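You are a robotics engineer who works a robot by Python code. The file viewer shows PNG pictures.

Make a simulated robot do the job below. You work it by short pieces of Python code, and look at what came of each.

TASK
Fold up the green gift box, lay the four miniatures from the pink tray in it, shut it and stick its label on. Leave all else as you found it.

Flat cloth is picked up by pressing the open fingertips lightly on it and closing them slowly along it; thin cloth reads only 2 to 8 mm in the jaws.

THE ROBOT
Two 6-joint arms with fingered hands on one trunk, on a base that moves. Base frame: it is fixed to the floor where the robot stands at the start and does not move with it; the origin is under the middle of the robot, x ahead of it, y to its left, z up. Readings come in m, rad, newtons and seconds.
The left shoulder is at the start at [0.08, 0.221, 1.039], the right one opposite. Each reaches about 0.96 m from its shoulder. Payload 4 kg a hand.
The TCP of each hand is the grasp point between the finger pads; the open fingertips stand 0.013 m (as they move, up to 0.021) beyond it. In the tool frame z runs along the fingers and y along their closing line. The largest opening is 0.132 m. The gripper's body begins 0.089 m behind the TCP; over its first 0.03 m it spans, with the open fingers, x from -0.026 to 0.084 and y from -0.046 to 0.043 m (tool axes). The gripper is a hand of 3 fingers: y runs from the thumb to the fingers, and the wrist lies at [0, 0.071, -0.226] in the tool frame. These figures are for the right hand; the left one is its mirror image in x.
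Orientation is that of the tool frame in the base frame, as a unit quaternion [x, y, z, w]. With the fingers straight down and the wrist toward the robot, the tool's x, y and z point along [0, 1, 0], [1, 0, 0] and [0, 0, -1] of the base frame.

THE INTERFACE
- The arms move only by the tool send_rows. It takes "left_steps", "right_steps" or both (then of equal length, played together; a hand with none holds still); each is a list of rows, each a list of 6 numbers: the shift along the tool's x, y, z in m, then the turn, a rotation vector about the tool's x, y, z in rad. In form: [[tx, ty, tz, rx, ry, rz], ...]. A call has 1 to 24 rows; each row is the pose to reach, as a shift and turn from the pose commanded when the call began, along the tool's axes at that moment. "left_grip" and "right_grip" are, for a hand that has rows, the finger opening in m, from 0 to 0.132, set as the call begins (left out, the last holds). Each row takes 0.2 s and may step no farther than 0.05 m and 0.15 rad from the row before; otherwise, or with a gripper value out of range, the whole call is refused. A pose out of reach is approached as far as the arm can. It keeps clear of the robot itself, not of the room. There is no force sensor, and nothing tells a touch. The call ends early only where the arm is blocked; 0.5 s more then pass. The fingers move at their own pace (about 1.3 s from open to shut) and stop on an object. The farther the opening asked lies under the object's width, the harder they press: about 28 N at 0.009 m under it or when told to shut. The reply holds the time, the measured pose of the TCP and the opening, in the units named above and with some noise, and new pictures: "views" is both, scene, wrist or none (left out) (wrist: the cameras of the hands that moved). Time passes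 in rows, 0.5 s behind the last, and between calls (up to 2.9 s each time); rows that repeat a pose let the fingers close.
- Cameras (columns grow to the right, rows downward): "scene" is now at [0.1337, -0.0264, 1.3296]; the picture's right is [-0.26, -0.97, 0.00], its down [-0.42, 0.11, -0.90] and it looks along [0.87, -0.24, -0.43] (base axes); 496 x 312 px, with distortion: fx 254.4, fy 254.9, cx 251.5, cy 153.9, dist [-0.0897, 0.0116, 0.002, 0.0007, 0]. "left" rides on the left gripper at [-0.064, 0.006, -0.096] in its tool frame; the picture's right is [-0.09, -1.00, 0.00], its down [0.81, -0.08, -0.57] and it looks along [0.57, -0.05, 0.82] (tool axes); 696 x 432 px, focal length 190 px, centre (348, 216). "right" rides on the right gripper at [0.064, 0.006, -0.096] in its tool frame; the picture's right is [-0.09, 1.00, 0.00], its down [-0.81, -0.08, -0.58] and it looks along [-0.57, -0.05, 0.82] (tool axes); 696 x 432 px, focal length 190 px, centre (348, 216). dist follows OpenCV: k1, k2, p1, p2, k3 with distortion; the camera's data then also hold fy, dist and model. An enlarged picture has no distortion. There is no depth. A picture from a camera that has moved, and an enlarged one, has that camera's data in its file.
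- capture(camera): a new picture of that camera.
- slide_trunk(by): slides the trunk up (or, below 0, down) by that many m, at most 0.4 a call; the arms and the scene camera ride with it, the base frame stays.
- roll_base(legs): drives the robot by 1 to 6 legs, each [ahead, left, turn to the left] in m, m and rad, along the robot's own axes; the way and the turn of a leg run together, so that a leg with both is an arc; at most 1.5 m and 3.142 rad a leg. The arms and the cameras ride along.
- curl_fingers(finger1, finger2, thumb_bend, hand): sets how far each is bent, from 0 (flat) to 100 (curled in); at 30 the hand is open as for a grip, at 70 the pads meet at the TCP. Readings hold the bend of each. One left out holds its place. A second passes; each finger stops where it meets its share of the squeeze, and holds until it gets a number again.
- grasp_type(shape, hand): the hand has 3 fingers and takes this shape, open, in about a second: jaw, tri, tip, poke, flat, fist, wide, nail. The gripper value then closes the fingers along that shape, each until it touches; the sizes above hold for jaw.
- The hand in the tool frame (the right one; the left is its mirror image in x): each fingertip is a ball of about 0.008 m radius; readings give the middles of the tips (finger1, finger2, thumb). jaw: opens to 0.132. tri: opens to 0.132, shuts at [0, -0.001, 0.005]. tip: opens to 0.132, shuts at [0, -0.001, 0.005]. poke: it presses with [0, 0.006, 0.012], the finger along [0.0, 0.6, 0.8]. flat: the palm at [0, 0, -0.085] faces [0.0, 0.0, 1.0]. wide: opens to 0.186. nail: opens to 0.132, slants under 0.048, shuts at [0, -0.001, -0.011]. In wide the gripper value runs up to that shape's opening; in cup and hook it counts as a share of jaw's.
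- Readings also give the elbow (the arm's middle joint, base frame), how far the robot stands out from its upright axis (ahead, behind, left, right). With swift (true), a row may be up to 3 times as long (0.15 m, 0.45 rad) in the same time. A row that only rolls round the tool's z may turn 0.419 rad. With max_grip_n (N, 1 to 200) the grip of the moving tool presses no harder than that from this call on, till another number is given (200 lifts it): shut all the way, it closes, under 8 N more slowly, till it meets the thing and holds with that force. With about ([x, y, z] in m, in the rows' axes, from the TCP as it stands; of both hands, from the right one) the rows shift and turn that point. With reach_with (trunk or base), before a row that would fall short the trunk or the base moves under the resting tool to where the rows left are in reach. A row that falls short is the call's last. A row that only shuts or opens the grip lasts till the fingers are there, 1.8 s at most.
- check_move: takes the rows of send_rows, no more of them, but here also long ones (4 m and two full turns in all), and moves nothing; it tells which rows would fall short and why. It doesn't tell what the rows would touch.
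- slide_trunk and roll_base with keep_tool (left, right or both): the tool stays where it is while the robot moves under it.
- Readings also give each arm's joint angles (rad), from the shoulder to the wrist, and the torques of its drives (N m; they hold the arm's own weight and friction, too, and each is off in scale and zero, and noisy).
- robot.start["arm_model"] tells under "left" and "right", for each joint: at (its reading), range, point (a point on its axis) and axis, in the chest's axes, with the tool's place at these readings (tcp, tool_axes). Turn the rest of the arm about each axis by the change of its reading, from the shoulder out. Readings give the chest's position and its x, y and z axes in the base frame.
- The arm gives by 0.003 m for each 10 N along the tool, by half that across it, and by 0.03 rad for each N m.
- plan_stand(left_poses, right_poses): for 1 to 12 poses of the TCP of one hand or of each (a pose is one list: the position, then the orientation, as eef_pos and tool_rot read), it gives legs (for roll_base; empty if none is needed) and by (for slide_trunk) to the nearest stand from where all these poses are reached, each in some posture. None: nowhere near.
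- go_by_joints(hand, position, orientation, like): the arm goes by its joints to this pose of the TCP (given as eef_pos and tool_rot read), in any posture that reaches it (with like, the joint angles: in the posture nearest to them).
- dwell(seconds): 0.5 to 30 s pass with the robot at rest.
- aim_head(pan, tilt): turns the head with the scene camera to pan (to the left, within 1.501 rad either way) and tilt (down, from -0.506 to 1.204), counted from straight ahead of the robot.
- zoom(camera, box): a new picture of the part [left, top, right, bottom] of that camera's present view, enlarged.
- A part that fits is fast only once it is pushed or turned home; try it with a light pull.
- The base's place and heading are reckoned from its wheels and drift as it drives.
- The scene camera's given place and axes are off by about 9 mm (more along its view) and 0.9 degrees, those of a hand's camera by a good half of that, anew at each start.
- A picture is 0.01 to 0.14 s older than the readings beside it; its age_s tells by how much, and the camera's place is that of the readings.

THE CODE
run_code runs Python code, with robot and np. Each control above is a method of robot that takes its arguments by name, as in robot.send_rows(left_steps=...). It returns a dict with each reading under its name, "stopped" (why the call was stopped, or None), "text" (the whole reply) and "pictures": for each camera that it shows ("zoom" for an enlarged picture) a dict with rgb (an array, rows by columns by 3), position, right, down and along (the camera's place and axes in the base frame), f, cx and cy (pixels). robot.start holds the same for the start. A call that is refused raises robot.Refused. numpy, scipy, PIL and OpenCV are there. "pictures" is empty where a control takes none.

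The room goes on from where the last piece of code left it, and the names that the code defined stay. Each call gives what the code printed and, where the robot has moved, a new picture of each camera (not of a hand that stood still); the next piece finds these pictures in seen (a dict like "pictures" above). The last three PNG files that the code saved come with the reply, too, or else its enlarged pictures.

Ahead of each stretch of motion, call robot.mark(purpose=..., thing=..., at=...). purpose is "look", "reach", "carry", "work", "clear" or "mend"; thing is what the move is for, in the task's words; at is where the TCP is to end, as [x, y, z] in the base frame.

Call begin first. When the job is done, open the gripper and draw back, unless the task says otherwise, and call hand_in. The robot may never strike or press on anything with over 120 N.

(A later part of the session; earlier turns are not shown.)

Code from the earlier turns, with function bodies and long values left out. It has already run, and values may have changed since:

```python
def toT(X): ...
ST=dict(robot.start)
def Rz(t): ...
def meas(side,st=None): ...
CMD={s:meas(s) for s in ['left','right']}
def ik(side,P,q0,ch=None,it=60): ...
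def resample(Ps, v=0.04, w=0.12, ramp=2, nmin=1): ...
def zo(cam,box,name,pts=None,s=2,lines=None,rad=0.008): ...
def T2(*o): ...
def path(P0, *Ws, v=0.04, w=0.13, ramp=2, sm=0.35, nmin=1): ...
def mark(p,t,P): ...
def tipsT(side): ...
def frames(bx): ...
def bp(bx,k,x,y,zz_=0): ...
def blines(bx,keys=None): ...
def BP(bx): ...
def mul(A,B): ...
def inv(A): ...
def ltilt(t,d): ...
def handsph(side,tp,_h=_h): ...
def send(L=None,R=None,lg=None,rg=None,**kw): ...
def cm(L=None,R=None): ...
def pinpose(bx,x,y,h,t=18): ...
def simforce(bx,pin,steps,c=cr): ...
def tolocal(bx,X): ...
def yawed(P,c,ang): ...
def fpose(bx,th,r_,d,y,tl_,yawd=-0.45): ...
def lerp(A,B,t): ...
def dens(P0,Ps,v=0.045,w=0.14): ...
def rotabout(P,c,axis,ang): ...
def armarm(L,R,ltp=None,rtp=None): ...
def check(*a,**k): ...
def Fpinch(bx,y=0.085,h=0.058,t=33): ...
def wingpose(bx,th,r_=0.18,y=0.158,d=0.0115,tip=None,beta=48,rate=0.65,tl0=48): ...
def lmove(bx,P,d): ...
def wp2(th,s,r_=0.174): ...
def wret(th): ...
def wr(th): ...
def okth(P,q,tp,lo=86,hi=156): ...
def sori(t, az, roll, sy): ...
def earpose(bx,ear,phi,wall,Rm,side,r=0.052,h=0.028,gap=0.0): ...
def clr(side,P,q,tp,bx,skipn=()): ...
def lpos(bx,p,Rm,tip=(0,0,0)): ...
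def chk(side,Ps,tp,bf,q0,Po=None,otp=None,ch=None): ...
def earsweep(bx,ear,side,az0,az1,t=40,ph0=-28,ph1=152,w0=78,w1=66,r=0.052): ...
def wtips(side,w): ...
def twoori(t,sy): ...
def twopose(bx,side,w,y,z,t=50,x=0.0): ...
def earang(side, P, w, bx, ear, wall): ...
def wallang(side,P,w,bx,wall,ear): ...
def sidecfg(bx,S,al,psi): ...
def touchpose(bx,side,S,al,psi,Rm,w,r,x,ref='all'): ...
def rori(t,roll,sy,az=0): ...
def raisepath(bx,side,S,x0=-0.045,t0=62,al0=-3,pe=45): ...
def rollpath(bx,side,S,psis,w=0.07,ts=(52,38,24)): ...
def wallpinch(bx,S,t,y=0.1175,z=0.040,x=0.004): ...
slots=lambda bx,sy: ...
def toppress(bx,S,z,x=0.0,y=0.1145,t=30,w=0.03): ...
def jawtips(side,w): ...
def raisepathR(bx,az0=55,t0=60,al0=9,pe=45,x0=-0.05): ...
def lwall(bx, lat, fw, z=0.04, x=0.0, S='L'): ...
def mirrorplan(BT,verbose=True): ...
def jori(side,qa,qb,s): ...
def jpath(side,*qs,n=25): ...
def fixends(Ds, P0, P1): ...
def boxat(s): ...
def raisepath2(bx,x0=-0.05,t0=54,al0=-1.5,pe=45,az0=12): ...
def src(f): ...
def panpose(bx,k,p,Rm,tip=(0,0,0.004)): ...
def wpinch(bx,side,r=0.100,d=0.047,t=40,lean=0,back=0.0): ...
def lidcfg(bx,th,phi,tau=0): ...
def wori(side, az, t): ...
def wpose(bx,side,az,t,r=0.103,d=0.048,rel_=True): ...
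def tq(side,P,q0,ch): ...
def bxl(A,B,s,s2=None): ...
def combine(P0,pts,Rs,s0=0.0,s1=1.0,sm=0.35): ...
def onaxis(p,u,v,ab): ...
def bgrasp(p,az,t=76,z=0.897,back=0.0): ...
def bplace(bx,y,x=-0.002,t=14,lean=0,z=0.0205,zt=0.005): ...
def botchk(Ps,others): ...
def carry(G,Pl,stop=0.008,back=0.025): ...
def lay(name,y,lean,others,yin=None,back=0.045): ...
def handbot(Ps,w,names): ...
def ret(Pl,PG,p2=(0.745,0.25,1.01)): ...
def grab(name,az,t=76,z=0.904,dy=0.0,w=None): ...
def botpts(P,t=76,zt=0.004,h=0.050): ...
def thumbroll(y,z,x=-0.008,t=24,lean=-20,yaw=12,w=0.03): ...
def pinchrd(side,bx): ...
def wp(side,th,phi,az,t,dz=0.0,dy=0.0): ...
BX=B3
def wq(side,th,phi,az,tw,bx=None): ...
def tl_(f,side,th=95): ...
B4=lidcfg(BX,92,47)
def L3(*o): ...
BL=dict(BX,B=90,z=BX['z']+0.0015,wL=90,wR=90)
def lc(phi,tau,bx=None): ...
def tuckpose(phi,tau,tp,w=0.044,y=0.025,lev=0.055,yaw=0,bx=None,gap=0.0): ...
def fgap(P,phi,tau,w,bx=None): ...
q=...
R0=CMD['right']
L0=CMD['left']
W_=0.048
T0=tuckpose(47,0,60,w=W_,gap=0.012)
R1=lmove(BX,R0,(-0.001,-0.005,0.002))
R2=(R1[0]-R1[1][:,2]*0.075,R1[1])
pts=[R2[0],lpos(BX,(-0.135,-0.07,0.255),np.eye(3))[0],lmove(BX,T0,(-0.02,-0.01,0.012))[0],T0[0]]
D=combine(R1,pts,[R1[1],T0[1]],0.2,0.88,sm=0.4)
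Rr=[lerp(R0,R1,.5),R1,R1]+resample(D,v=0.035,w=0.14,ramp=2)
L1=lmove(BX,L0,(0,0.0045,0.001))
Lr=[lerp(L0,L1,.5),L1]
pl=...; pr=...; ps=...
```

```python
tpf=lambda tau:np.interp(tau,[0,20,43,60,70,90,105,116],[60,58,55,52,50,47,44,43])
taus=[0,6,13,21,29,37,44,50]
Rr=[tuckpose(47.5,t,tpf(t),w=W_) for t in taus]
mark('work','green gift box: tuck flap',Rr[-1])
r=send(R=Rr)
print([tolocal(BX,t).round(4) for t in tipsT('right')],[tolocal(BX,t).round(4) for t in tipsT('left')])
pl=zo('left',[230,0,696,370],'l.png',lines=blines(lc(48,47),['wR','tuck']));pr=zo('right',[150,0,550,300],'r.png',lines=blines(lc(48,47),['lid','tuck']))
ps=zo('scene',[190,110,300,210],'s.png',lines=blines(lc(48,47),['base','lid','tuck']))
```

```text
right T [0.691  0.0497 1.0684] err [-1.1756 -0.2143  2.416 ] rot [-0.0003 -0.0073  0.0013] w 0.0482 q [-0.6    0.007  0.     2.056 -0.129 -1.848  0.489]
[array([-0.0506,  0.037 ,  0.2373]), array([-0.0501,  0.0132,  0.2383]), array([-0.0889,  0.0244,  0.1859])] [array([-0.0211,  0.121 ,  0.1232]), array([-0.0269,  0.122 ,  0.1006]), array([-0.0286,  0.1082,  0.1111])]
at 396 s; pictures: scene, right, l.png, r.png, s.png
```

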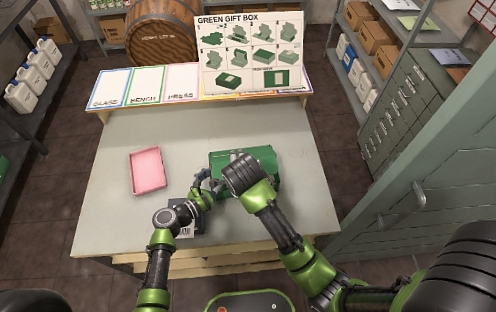

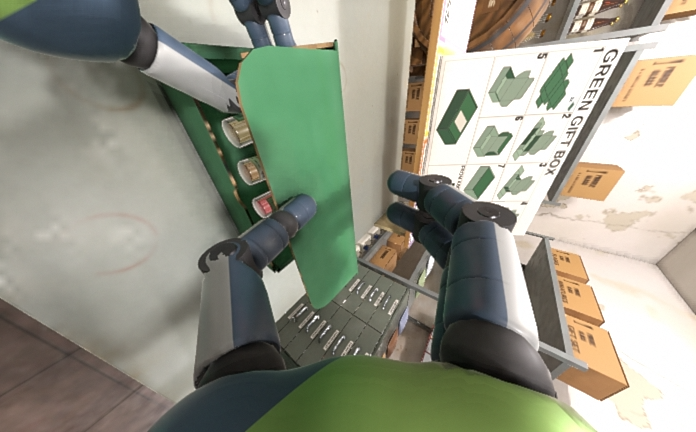

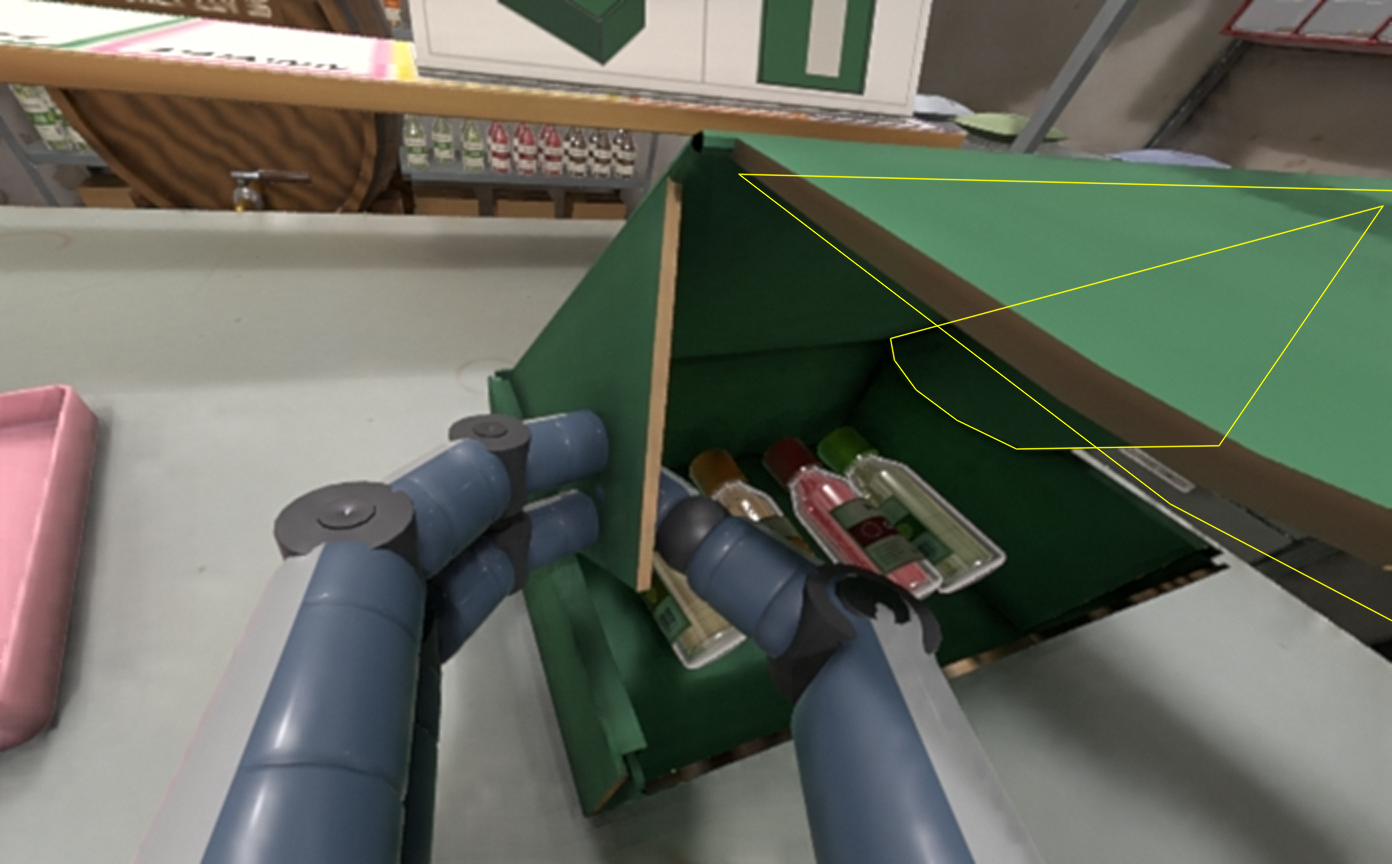

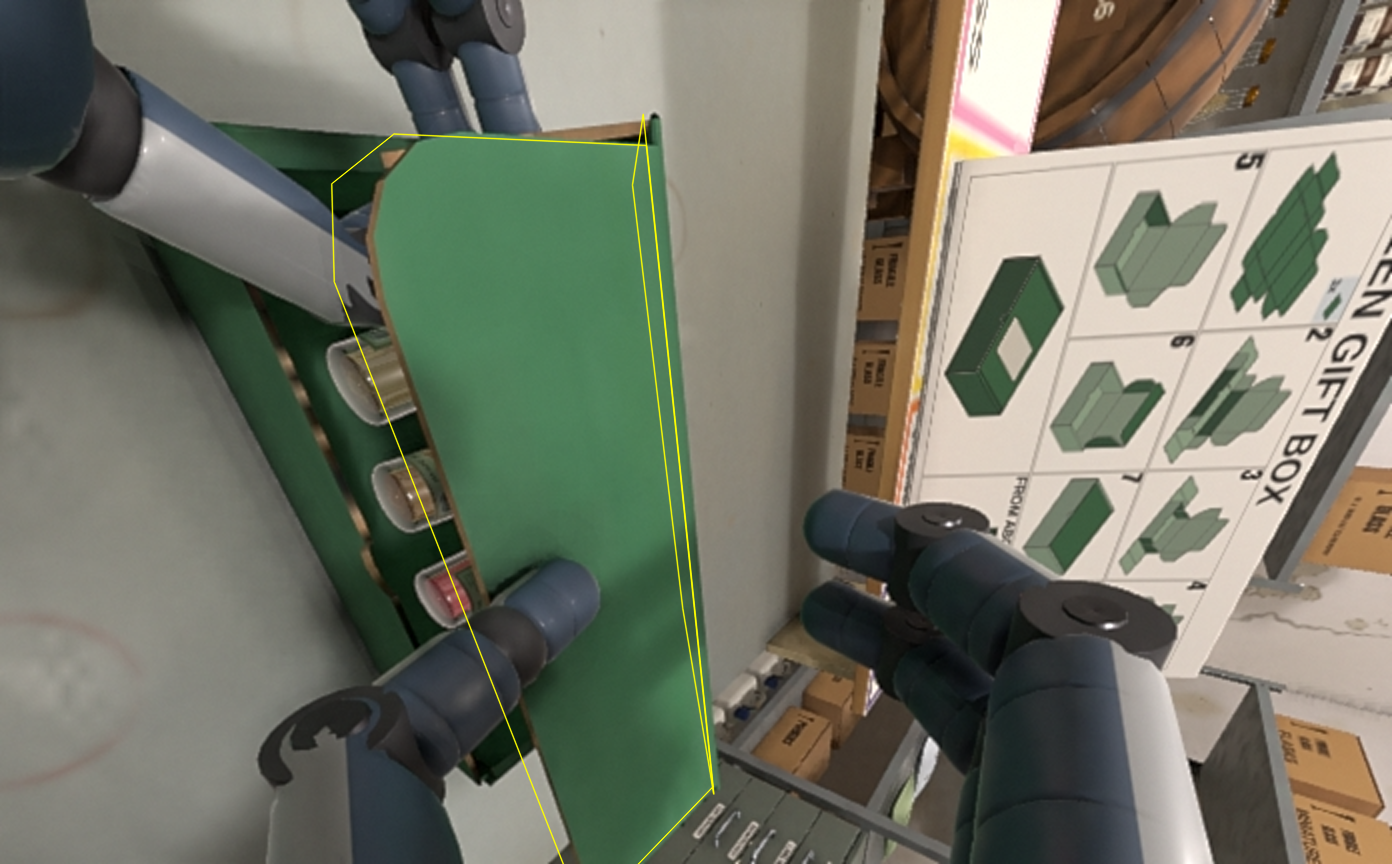

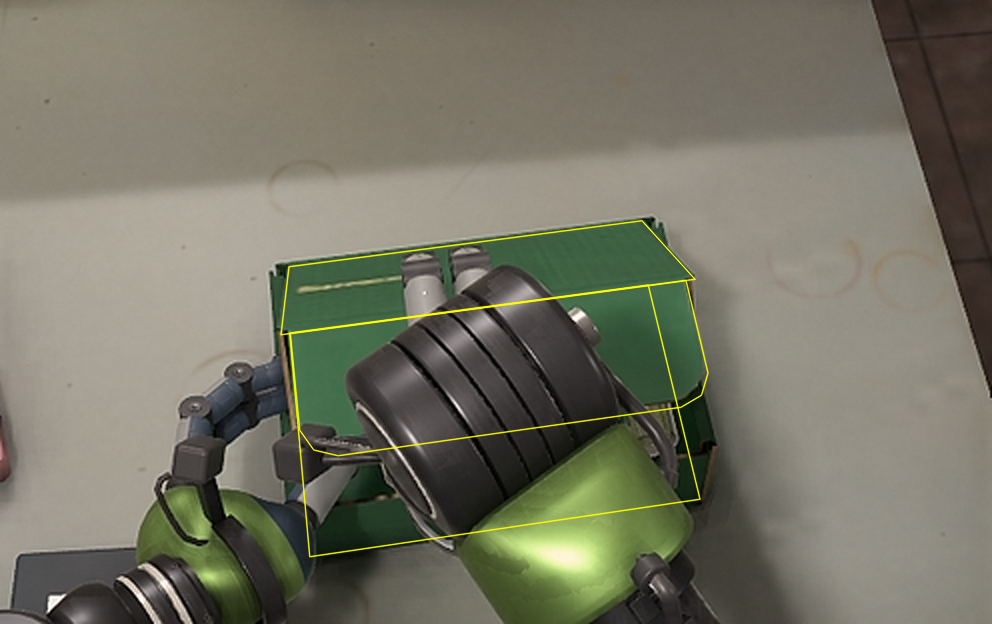

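```python
lev=lambda t:np.interp(t,[50,75,116],[0.055,0.051,0.050])
Rr=[tuckpose(47.5,t,tpf(t),w=W_,lev=lev(t)) for t in (55,61,67,72)]
mark('work','green gift box: tuck flap',Rr[-1])
r=send(R=Rr)
L0=CMD['left'];L1=lmove(BX,L0,(0,0.0,0.001));L2=lmove(BX,L0,(-0.04,0.002,0.005));L3_=lmove(BX,L0,(-0.075,0.045,0.02))
Lr=[L1,L1]+path(L1,L2,L3_,v=0.022,ramp=1,sm=0.3)
chk('left',Lr,jawtips('left',0.022),lc(48,72),ST['left_joint angles'])
if cm(L=Lr):
    mark('clear','green gift box: left lid wing',L3_)
    r=send(L=Lr,lg=0.022)
    print([tolocal(BX,t).round(4) for t in tipsT('right')],[tolocal(BX,t).round(4) for t in tipsT('left')])
    pl=zo('left',[300,40,696,340],'l.png',lines=blines(lc(48,70),['wL','tuck','F']));pr=zo('right',[150,0,550,300],'r.png',lines=blines(lc(48,70),['lid','tuck']))
    ps=zo('scene',[190,110,300,210],'s.png',lines=blines(lc(48,70),['base','lid','tuck']))
```

```text
right T [0.6994 0.0493 1.0462] err [-1.0598 -1.1713  0.7642] rot [0.0082 0.0016 0.0004] w 0.0491 q [-0.564  0.045  0.     1.979 -0.077 -1.873  0.475]
n 8 err 0.0000 marg 0.76 q [ 0.16 -0.39  0.    1.76  1.46 -1.13  0.02] {'eFL': (0.019, 2, 15), 'wL': (0.005, 3, 23), 'tuck': (0.007, 2, 18), 'L': (0.01, 1, 15), 'Ls': (0.01, 1, 15), 'Li': (0.014, 0, 15), 'printer': (0.016, 1, 31), 'label': (0.016, 0, 31), 'ARM': (0.044, 3, 29)}
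CM: every row is in reach
left T [0.6542 0.1842 0.9876] err [-3.794   0.7574  4.1586] rot [-0.0009 -0.0056  0.0018] w 0.0225 q [ 0.157 -0.41   0.     1.782  1.457 -1.129  0.021]
[array([-0.0427,  0.0364,  0.2125]), array([-0.0422,  0.0125,  0.2134]), array([-0.0856,  0.0249,  0.1655])] [array([-0.0888,  0.1751,  0.1457]), array([-0.0932,  0.1782,  0.1208]), array([-0.1051,  0.1403,  0.1331])]
at 400 s; pictures: scene, right, left, l.png, r.png, s.png
```

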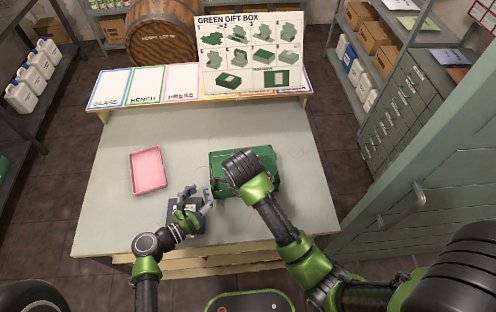

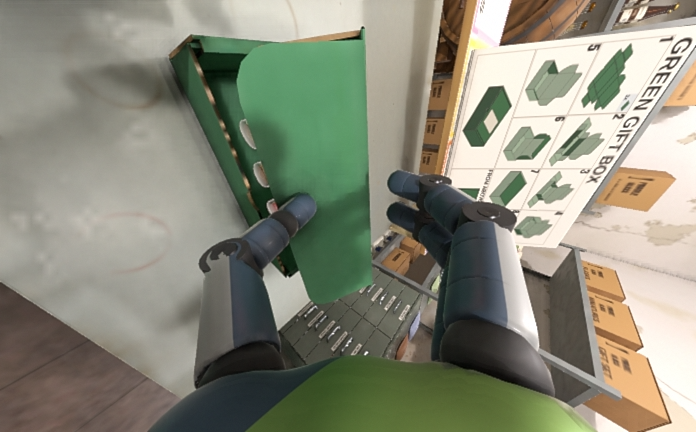

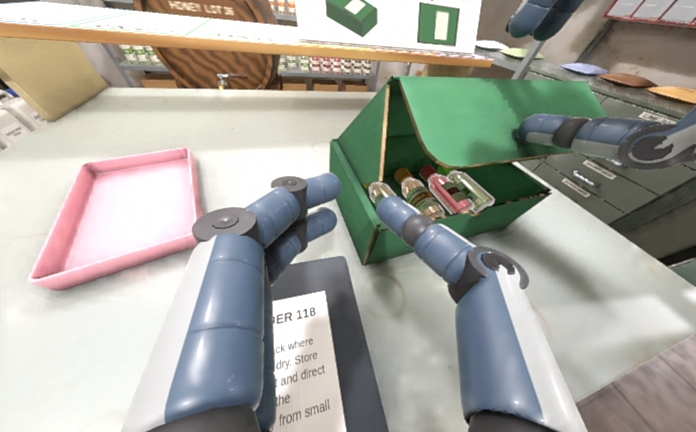

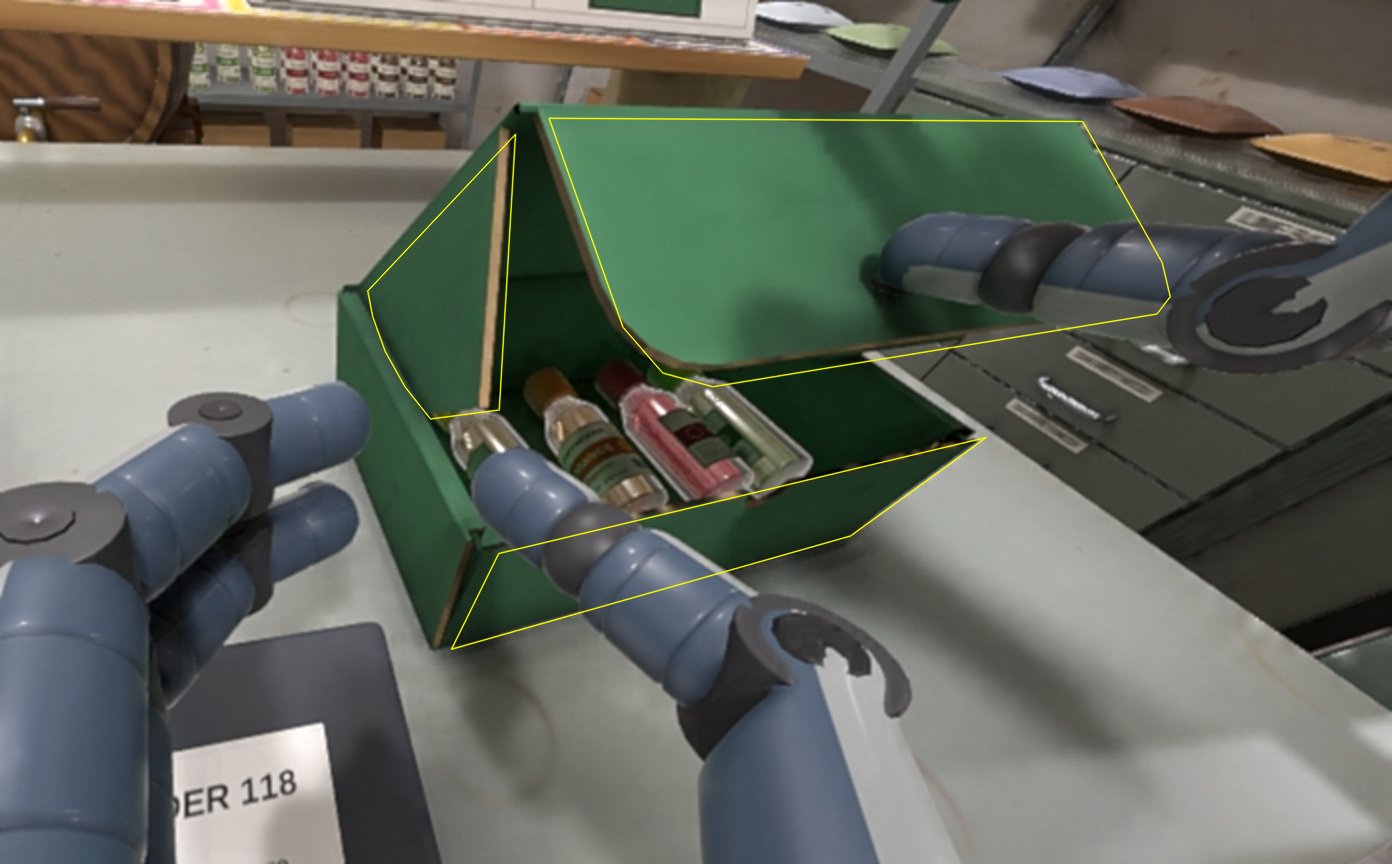

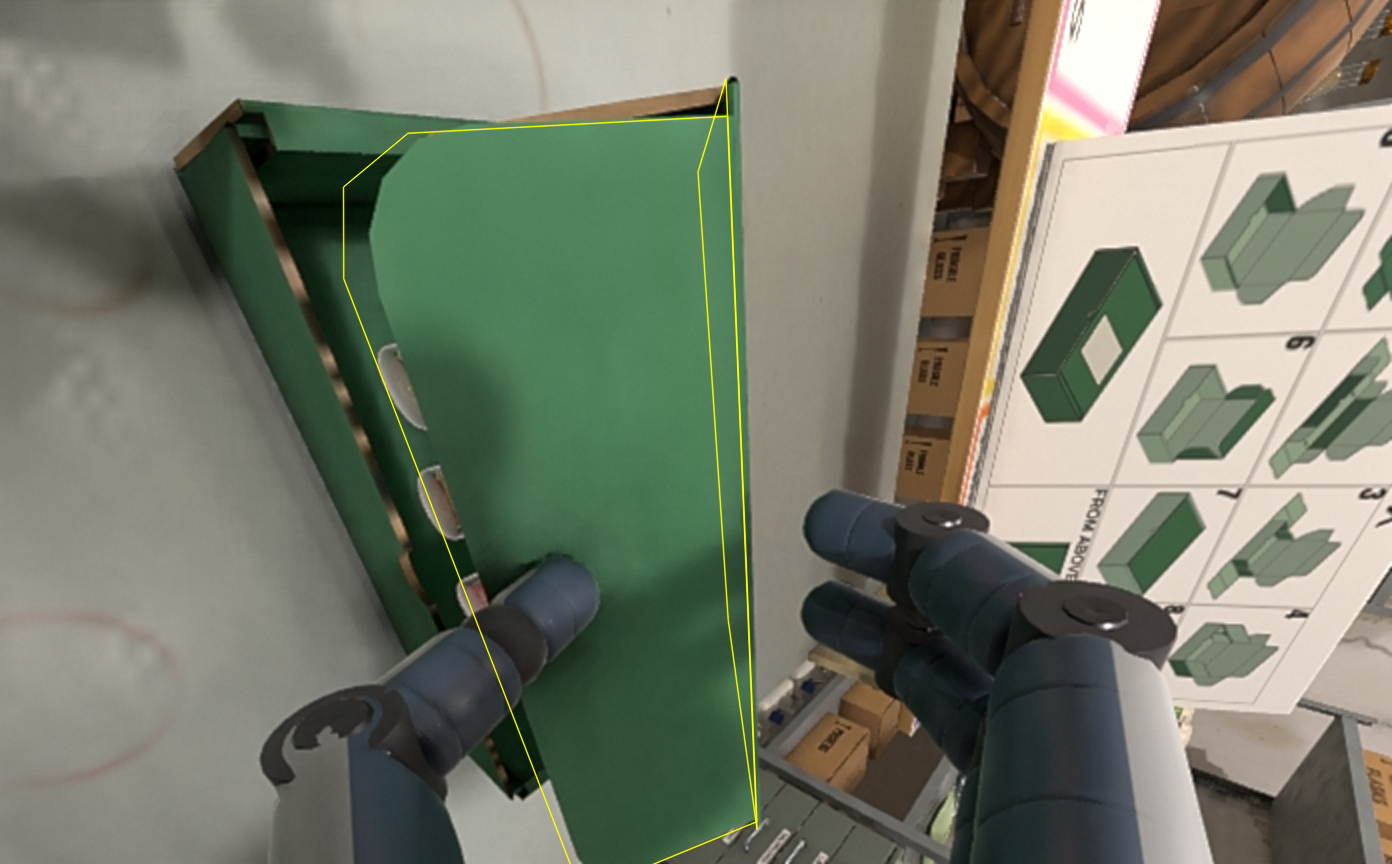

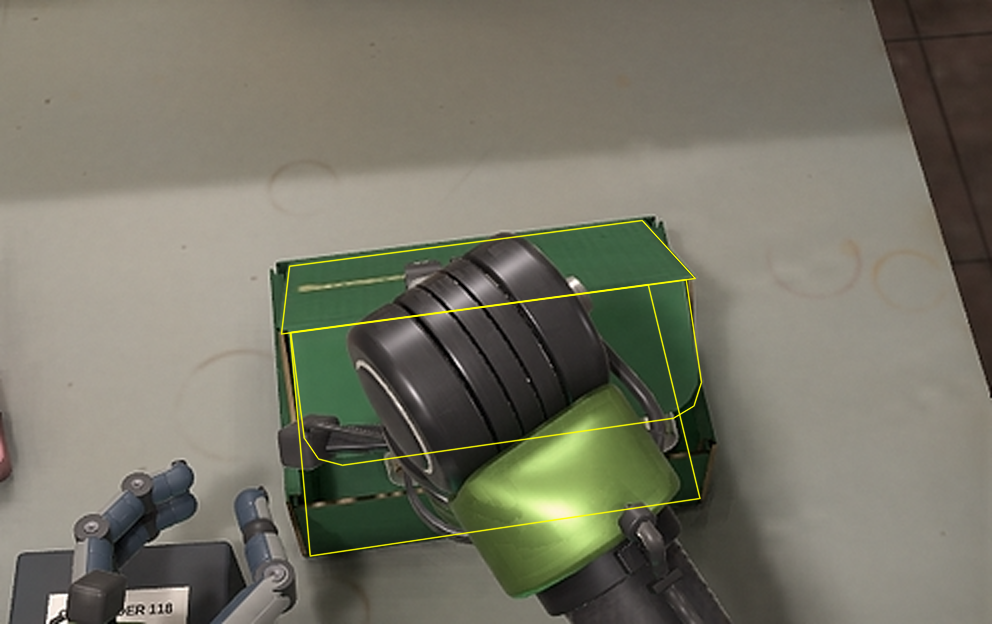

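```python
for w in (0.048,0.044,0.041):
    print(w,[(t,)+tuple(x[0] for x in fgap(tuckpose(47.5,t,tpf(t),w=w,lev=0.051),47.5,t,w)) for t in (85,92,100,108,116)])
Rr=[tuckpose(47.5,t,tpf(t),w=W_,lev=0.051) for t in (77,83,89,95,100,103)]
chk('right',Rr,jawtips('right',W_),lambda i:lc(47.5,(77,83,89,95,100,103)[i]),ST['right_joint angles'])
mark('work','green gift box: tuck flap',Rr[-1])
r=send(R=Rr)
print([tolocal(BX,t).round(4) for t in tipsT('right')])
pl=zo('left',[300,40,696,340],'l.png',lines=blines(lc(47.5,100),['wL','tuck','F']));pr=zo('right',[150,0,550,300],'r.png',lines=blines(lc(47.5,100),['lid','tuck']))
ps=zo('scene',[190,110,300,210],'s.png',lines=blines(lc(47.5,100),['base','lid','tuck']))
```

```text
0.048 [(85, np.float64(0.166), np.float64(0.0055)), (92, np.float64(0.159), np.float64(0.0042)), (100, np.float64(0.15), np.float64(0.0035)), (108, np.float64(0.141), np.float64(0.0039)), (116, np.float64(0.133), np.float64(0.0052))]
0.044 [(85, np.float64(0.166), np.float64(0.0015)), (92, np.float64(0.159), np.float64(0.0002)), (100, np.float64(0.15), np.float64(-0.0005)), (108, np.float64(0.141), np.float64(-0.0001)), (116, np.float64(0.133), np.float64(0.0012))]
0.041 [(85, np.float64(0.166), np.float64(-0.0015)), (92, np.float64(0.159), np.float64(-0.0028)), (100, np.float64(0.15), np.float64(-0.0035)), (108, np.float64(0.141), np.float64(-0.0031)), (116, np.float64(0.134), np.float64(-0.0018))]
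n 6 err 0.0000 marg 0.12 q [-0.52  0.13  0.    1.83 -0.03 -1.89  0.44] {'lid': (0.003, 4, 15), 'tuck': (-0.001, 1, 23), 'ARM': (0.077, 0, 29)}
right T [0.7167 0.0506 1.0226] err [-2.3879 -0.9187  1.6012] rot [ 0.007   0.0003 -0.0011] w 0.0482 q [-0.52   0.117  0.     1.848 -0.028 -1.895  0.45 ]
[array([-0.0214,  0.0362,  0.1874]), array([-0.0208,  0.0124,  0.1882]), array([-0.0686,  0.0247,  0.1429])]
at 402 s; pictures: scene, right, l.png, r.png, s.png
```

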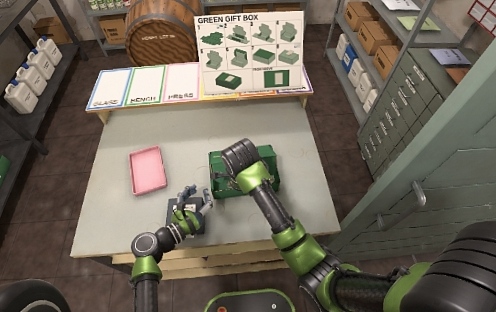

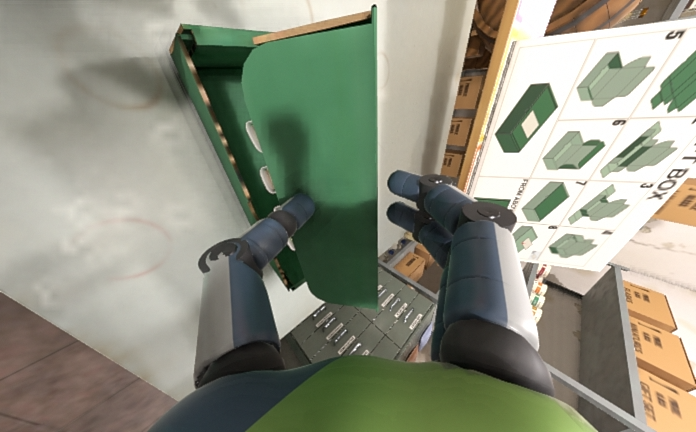

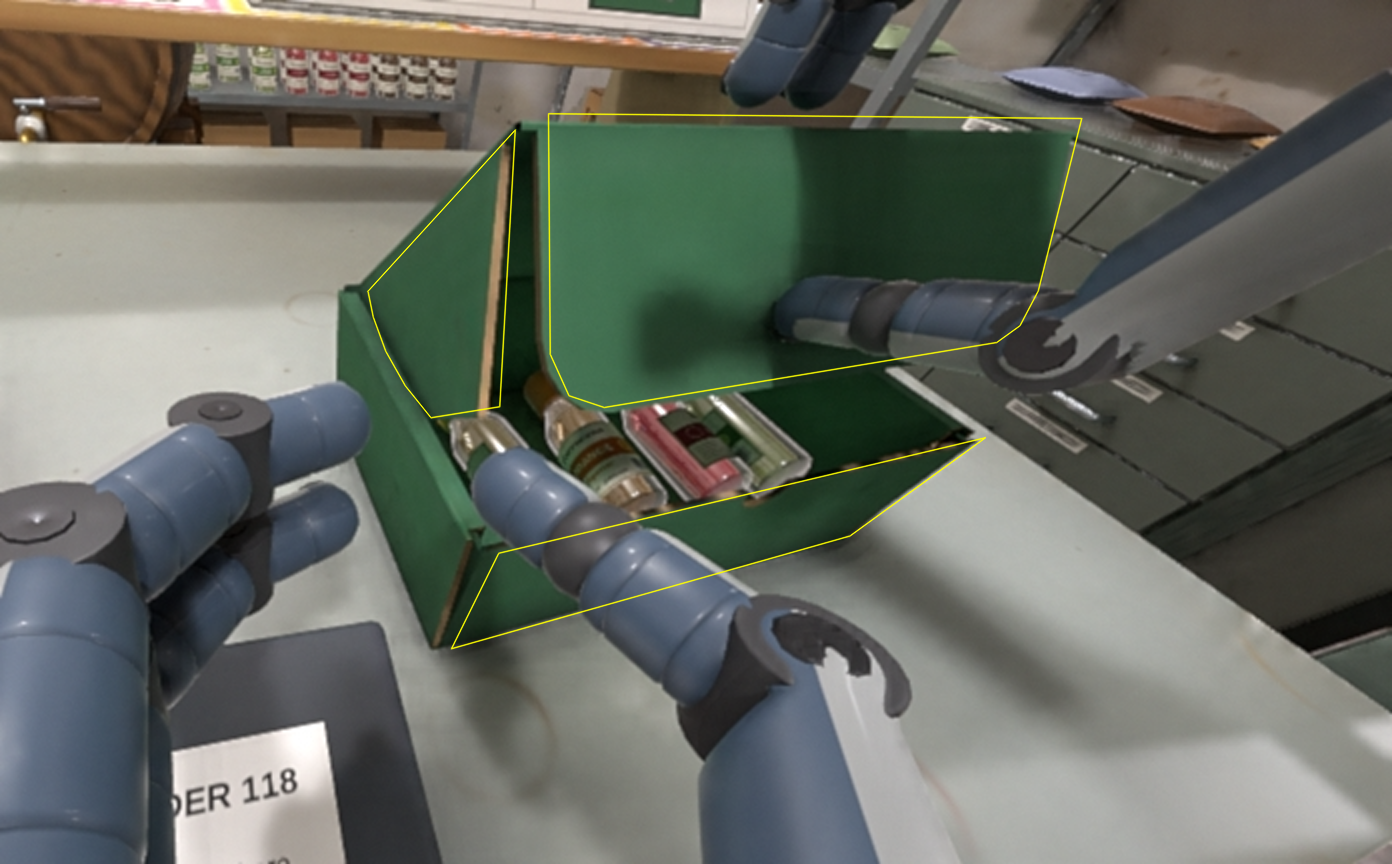

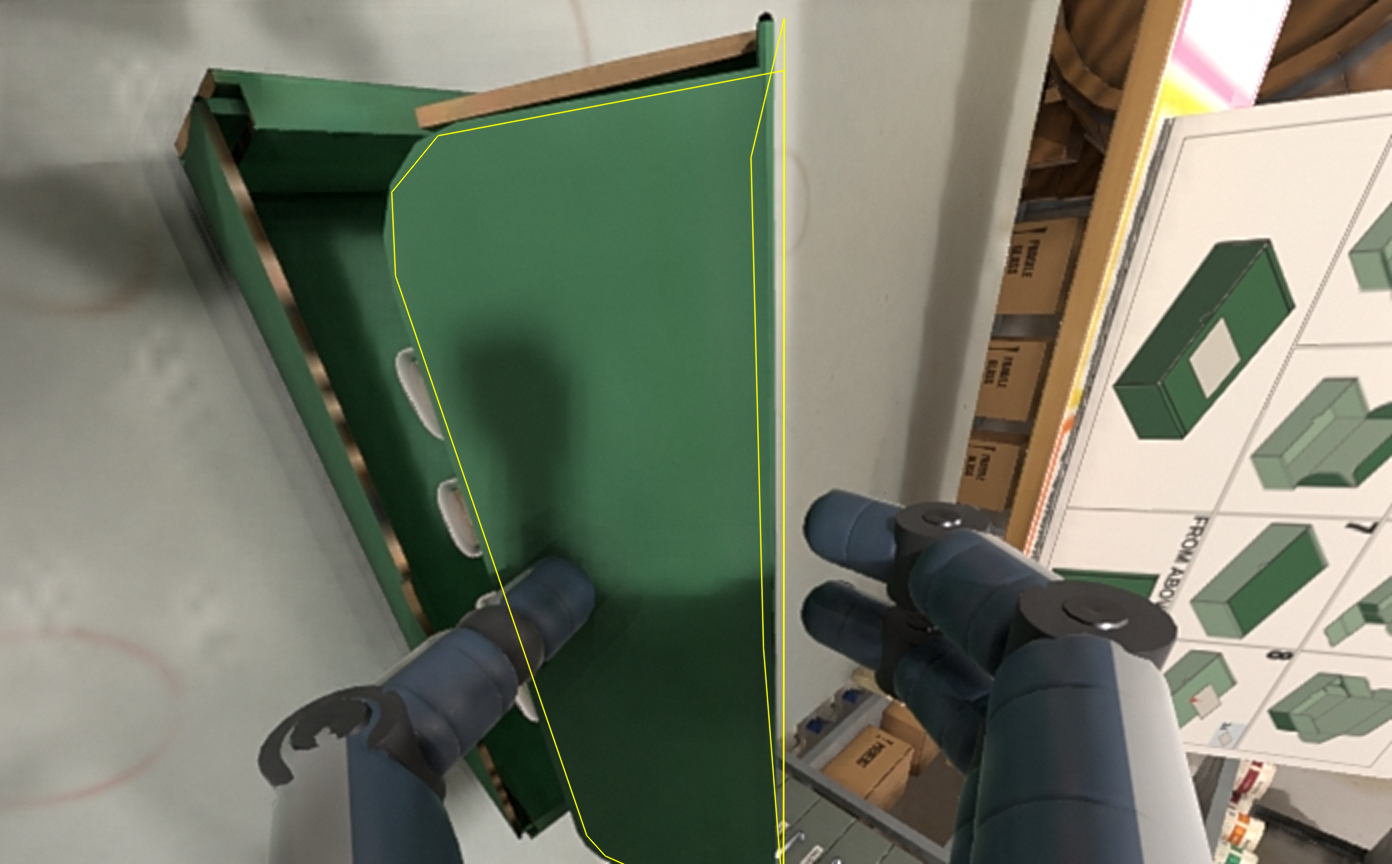

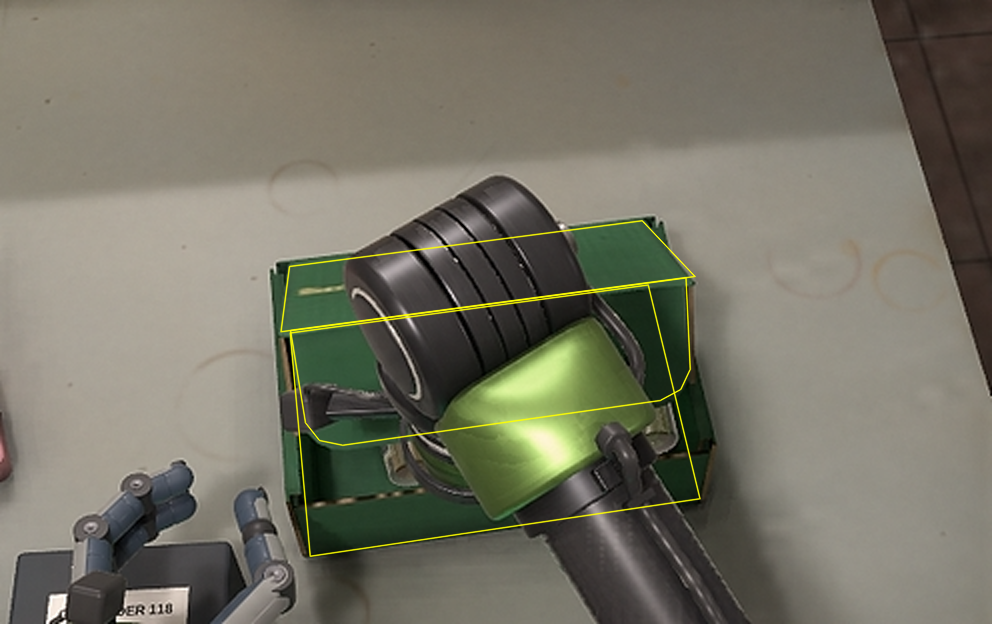

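```python
from scipy.optimize import brentq
def cpose(phi,tau,tp,g=-0.001):
    lv=brentq(lambda lv:fgap(tuckpose(phi,tau,tp,w=W_,lev=lv),phi,tau,W_)[1][0]-g,0.035,0.068,xtol=2e-4);return tuckpose(phi,tau,tp,w=W_,lev=lv),lv
sch=[(49.5,107,42),(52,110,42),(55.5,111,42),(59,111,43),(62.5,111,44),(65,111,45),(66.5,111,45)]
Rr=[];q=ST['right_joint angles']
for s in sch:
    P,lv=cpose(*s);Rr.append(P);b=lc(s[0],s[1]-4)
    print(s,round(lv,4),fgap(P,s[0],s[1],W_)[0],'tip',tolocal(BX,bp(b,'tuck',0.380,0)).round(3),'thumb',tolocal(BX,toT(P[0]+P[1]@np.array(jawtips('right',W_)[2]))).round(3))
chk('right',Rr,jawtips('right',W_),lambda i:lc(*sch[i][:2]),q)
if cm(R=Rr):
    mark('work','green gift box: lid',Rr[-1])
    r=send(R=Rr[:5])
    print([tolocal(BX,t).round(4) for t in tipsT('right')])
    pl=zo('left',[300,60,600,300],'l.png',lines=blines(lc(62,107),['wL','tuck','F']));pr=zo('right',[150,0,550,300],'r.png',lines=blines(lc(62,107),['lid','tuck']))
```

```text
(49.5, 107, 42) 0.0555 [0.136 0.136] tip [-0.068 -0.     0.115] thumb [-0.067  0.025  0.13 ]
(52, 110, 42) 0.0554 [0.131 0.131] tip [-0.066 -0.     0.107] thumb [-0.066  0.025  0.122]
(55.5, 111, 42) 0.0547 [0.126 0.126] tip [-0.067  0.     0.098] thumb [-0.068  0.025  0.114]
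(59, 111, 43) 0.0539 [0.124 0.124] tip [-0.068  0.     0.089] thumb [-0.069  0.025  0.105]
(62.5, 111, 44) 0.0529 [0.121 0.121] tip [-0.068  0.     0.08 ] thumb [-0.071  0.025  0.097]
(65, 111, 45) 0.0524 [0.12 0.12] tip [-0.068 -0.     0.073] thumb [-0.071  0.025  0.091]
(66.5, 111, 45) 0.0516 [0.119 0.119] tip [-0.068  0.     0.069] thumb [-0.072  0.025  0.088]
n 7 err 0.0000 marg 0.11 q [-0.53  0.08  0.    1.73 -0.04 -1.73  0.46] {'F': (0.005, 6, 22), 'lid': (-0.002, 0, 15), 'tuck': (-0.001, 0, 23), 'ARM': (0.038, 6, 29)}
CM: every row is in reach
right T [0.7123 0.0505 0.9778] err [-2.0359 -0.7696  1.432 ] rot [0.004  0.0013 0.001 ] w 0.0491 q [-0.525  0.086  0.     1.756 -0.026 -1.778  0.459]
[array([-0.0257,  0.0364,  0.1424]), array([-0.0251,  0.0126,  0.1432]), array([-0.0727,  0.0245,  0.0977])]
at 403 s; pictures: scene, right, l.png, r.png
```

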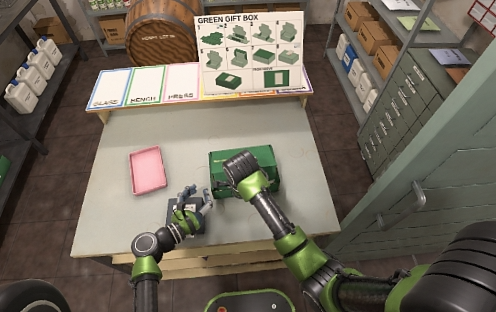

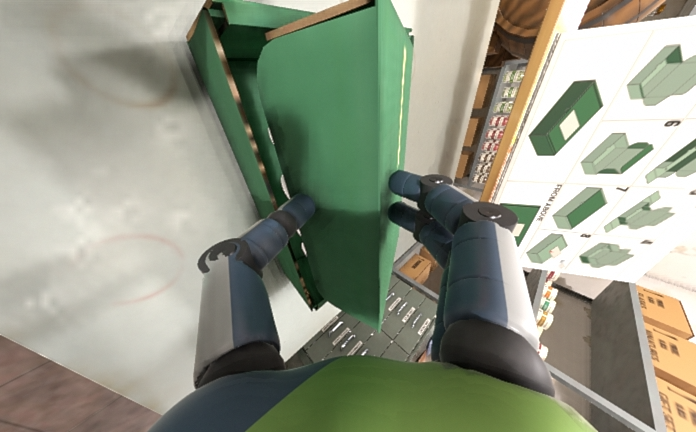

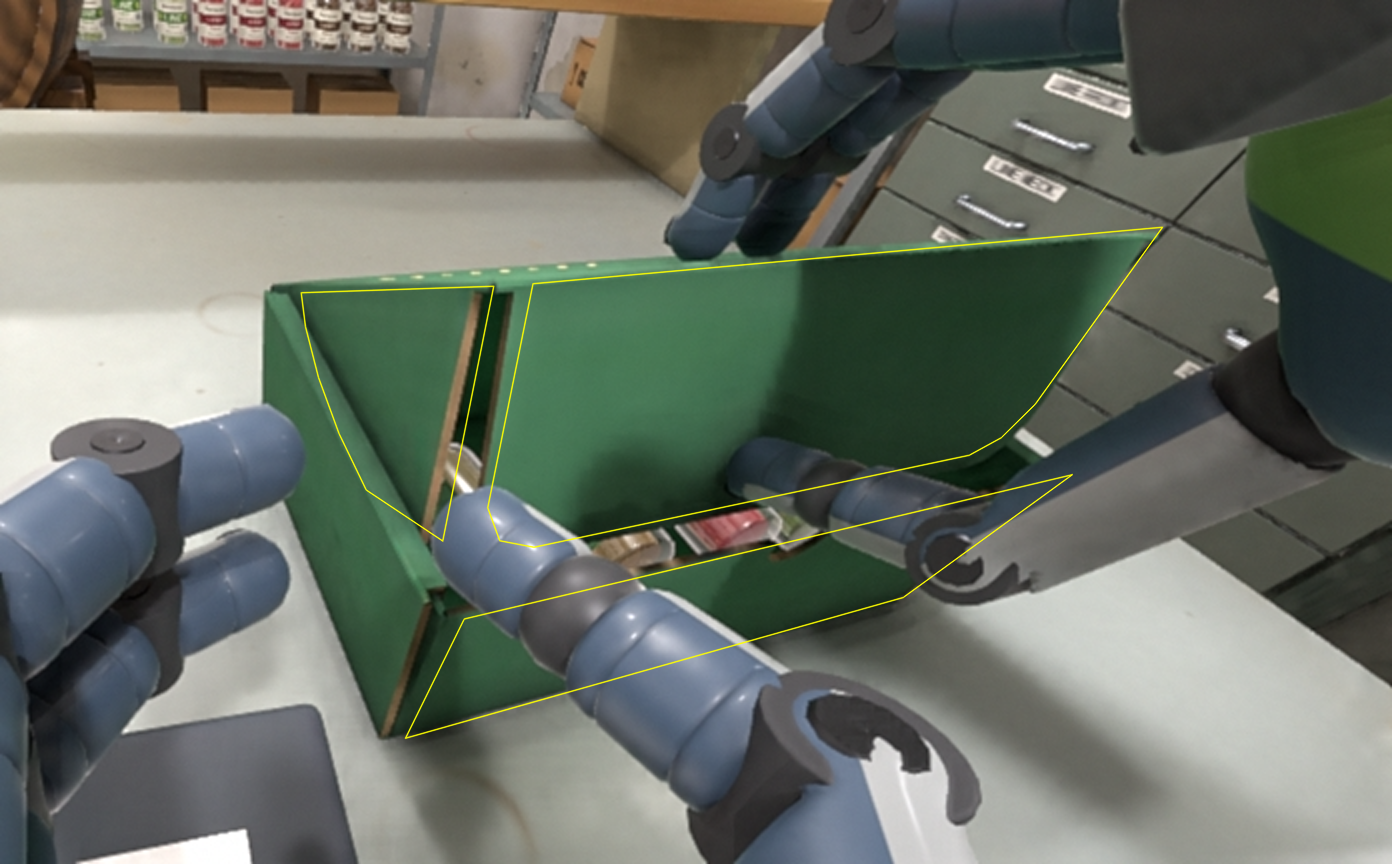

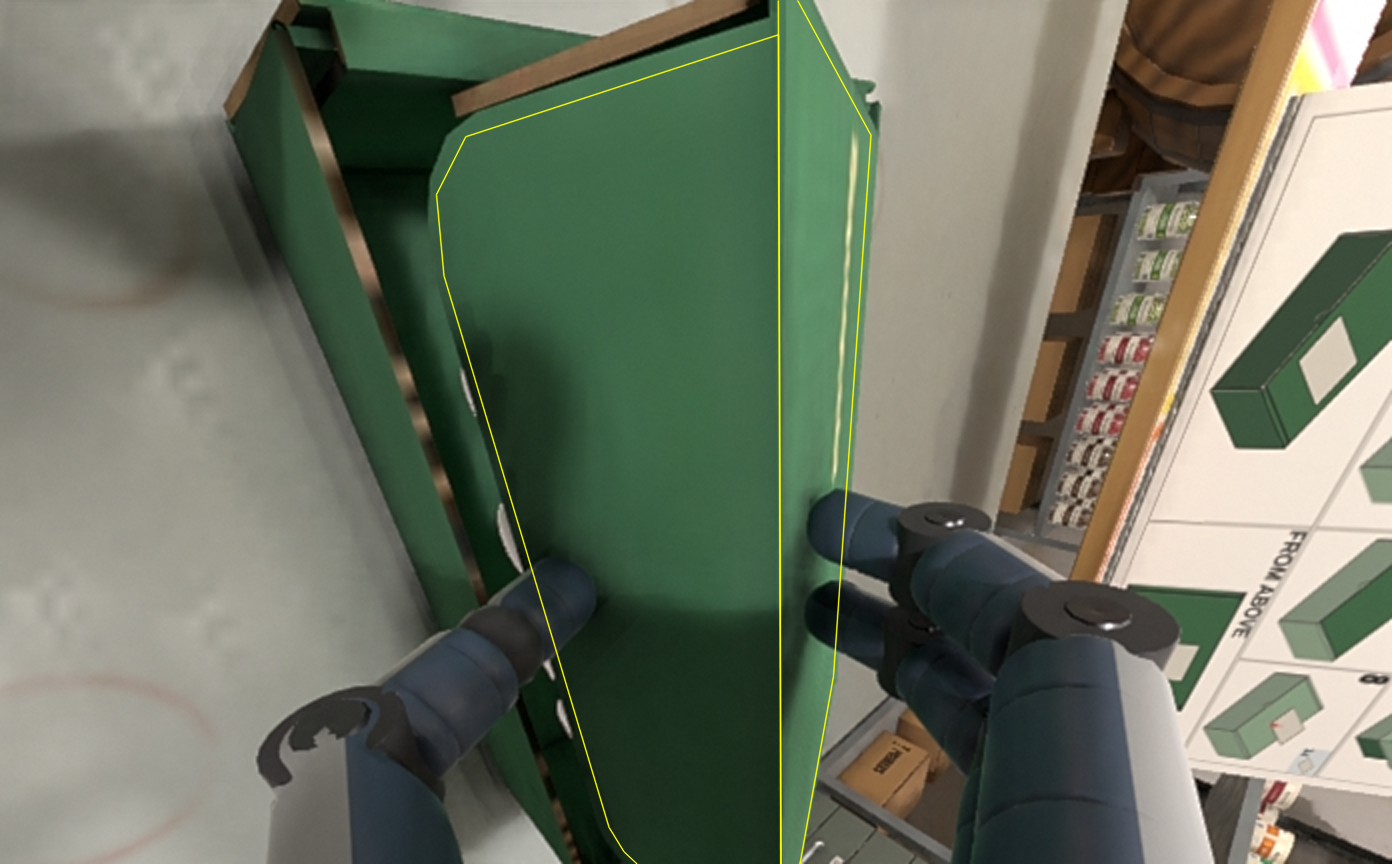

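```python
print(ST['time'],toT(meas('right')[0]).round(4),toT(CMD['right'][0]).round(4),toT(Rr[4][0]).round(4))
sch2=[(65,111,45),(67,111,45),(68,110,45)]
R2_=[cpose(*s)[0] for s in sch2]
chk('right',R2_,jawtips('right',W_),lambda i:lc(*sch2[i][:2]),ST['right_joint angles'])
mark('work','green gift box: lid',R2_[-1])
r=send(R=R2_)
print([tolocal(BX,t).round(4) for t in tipsT('right')])
pl=zo('left',[300,60,600,300],'l.png',lines=blines(lc(67.5,106),['tuck','F']));pr=zo('right',[150,0,550,330],'r.png')
```

```text
403.0 [0.7123 0.0505 0.9778] [0.7143 0.0513 0.9764] [0.7143 0.0513 0.9764]
n 3 err 0.0000 marg 0.27 q [-0.53  0.08  0.    1.72 -0.04 -1.72  0.46] {'F': (0.001, 2, 22), 'lid': (-0.002, 0, 15), 'tuck': (-0.001, 0, 23), 'ARM': (0.036, 2, 29)}
right T [0.7086 0.0512 0.9653] err [-3.2985  0.0497  0.8178] rot [ 0.0021  0.0062 -0.0038] w 0.0495 q [-0.534  0.066  0.     1.737 -0.037 -1.73   0.468]
[array([-0.0283,  0.0368,  0.1317]), array([-0.029 ,  0.0134,  0.1311]), array([-0.0772,  0.0255,  0.085 ])]
at 404 s; pictures: scene, right, l.png, r.png
```

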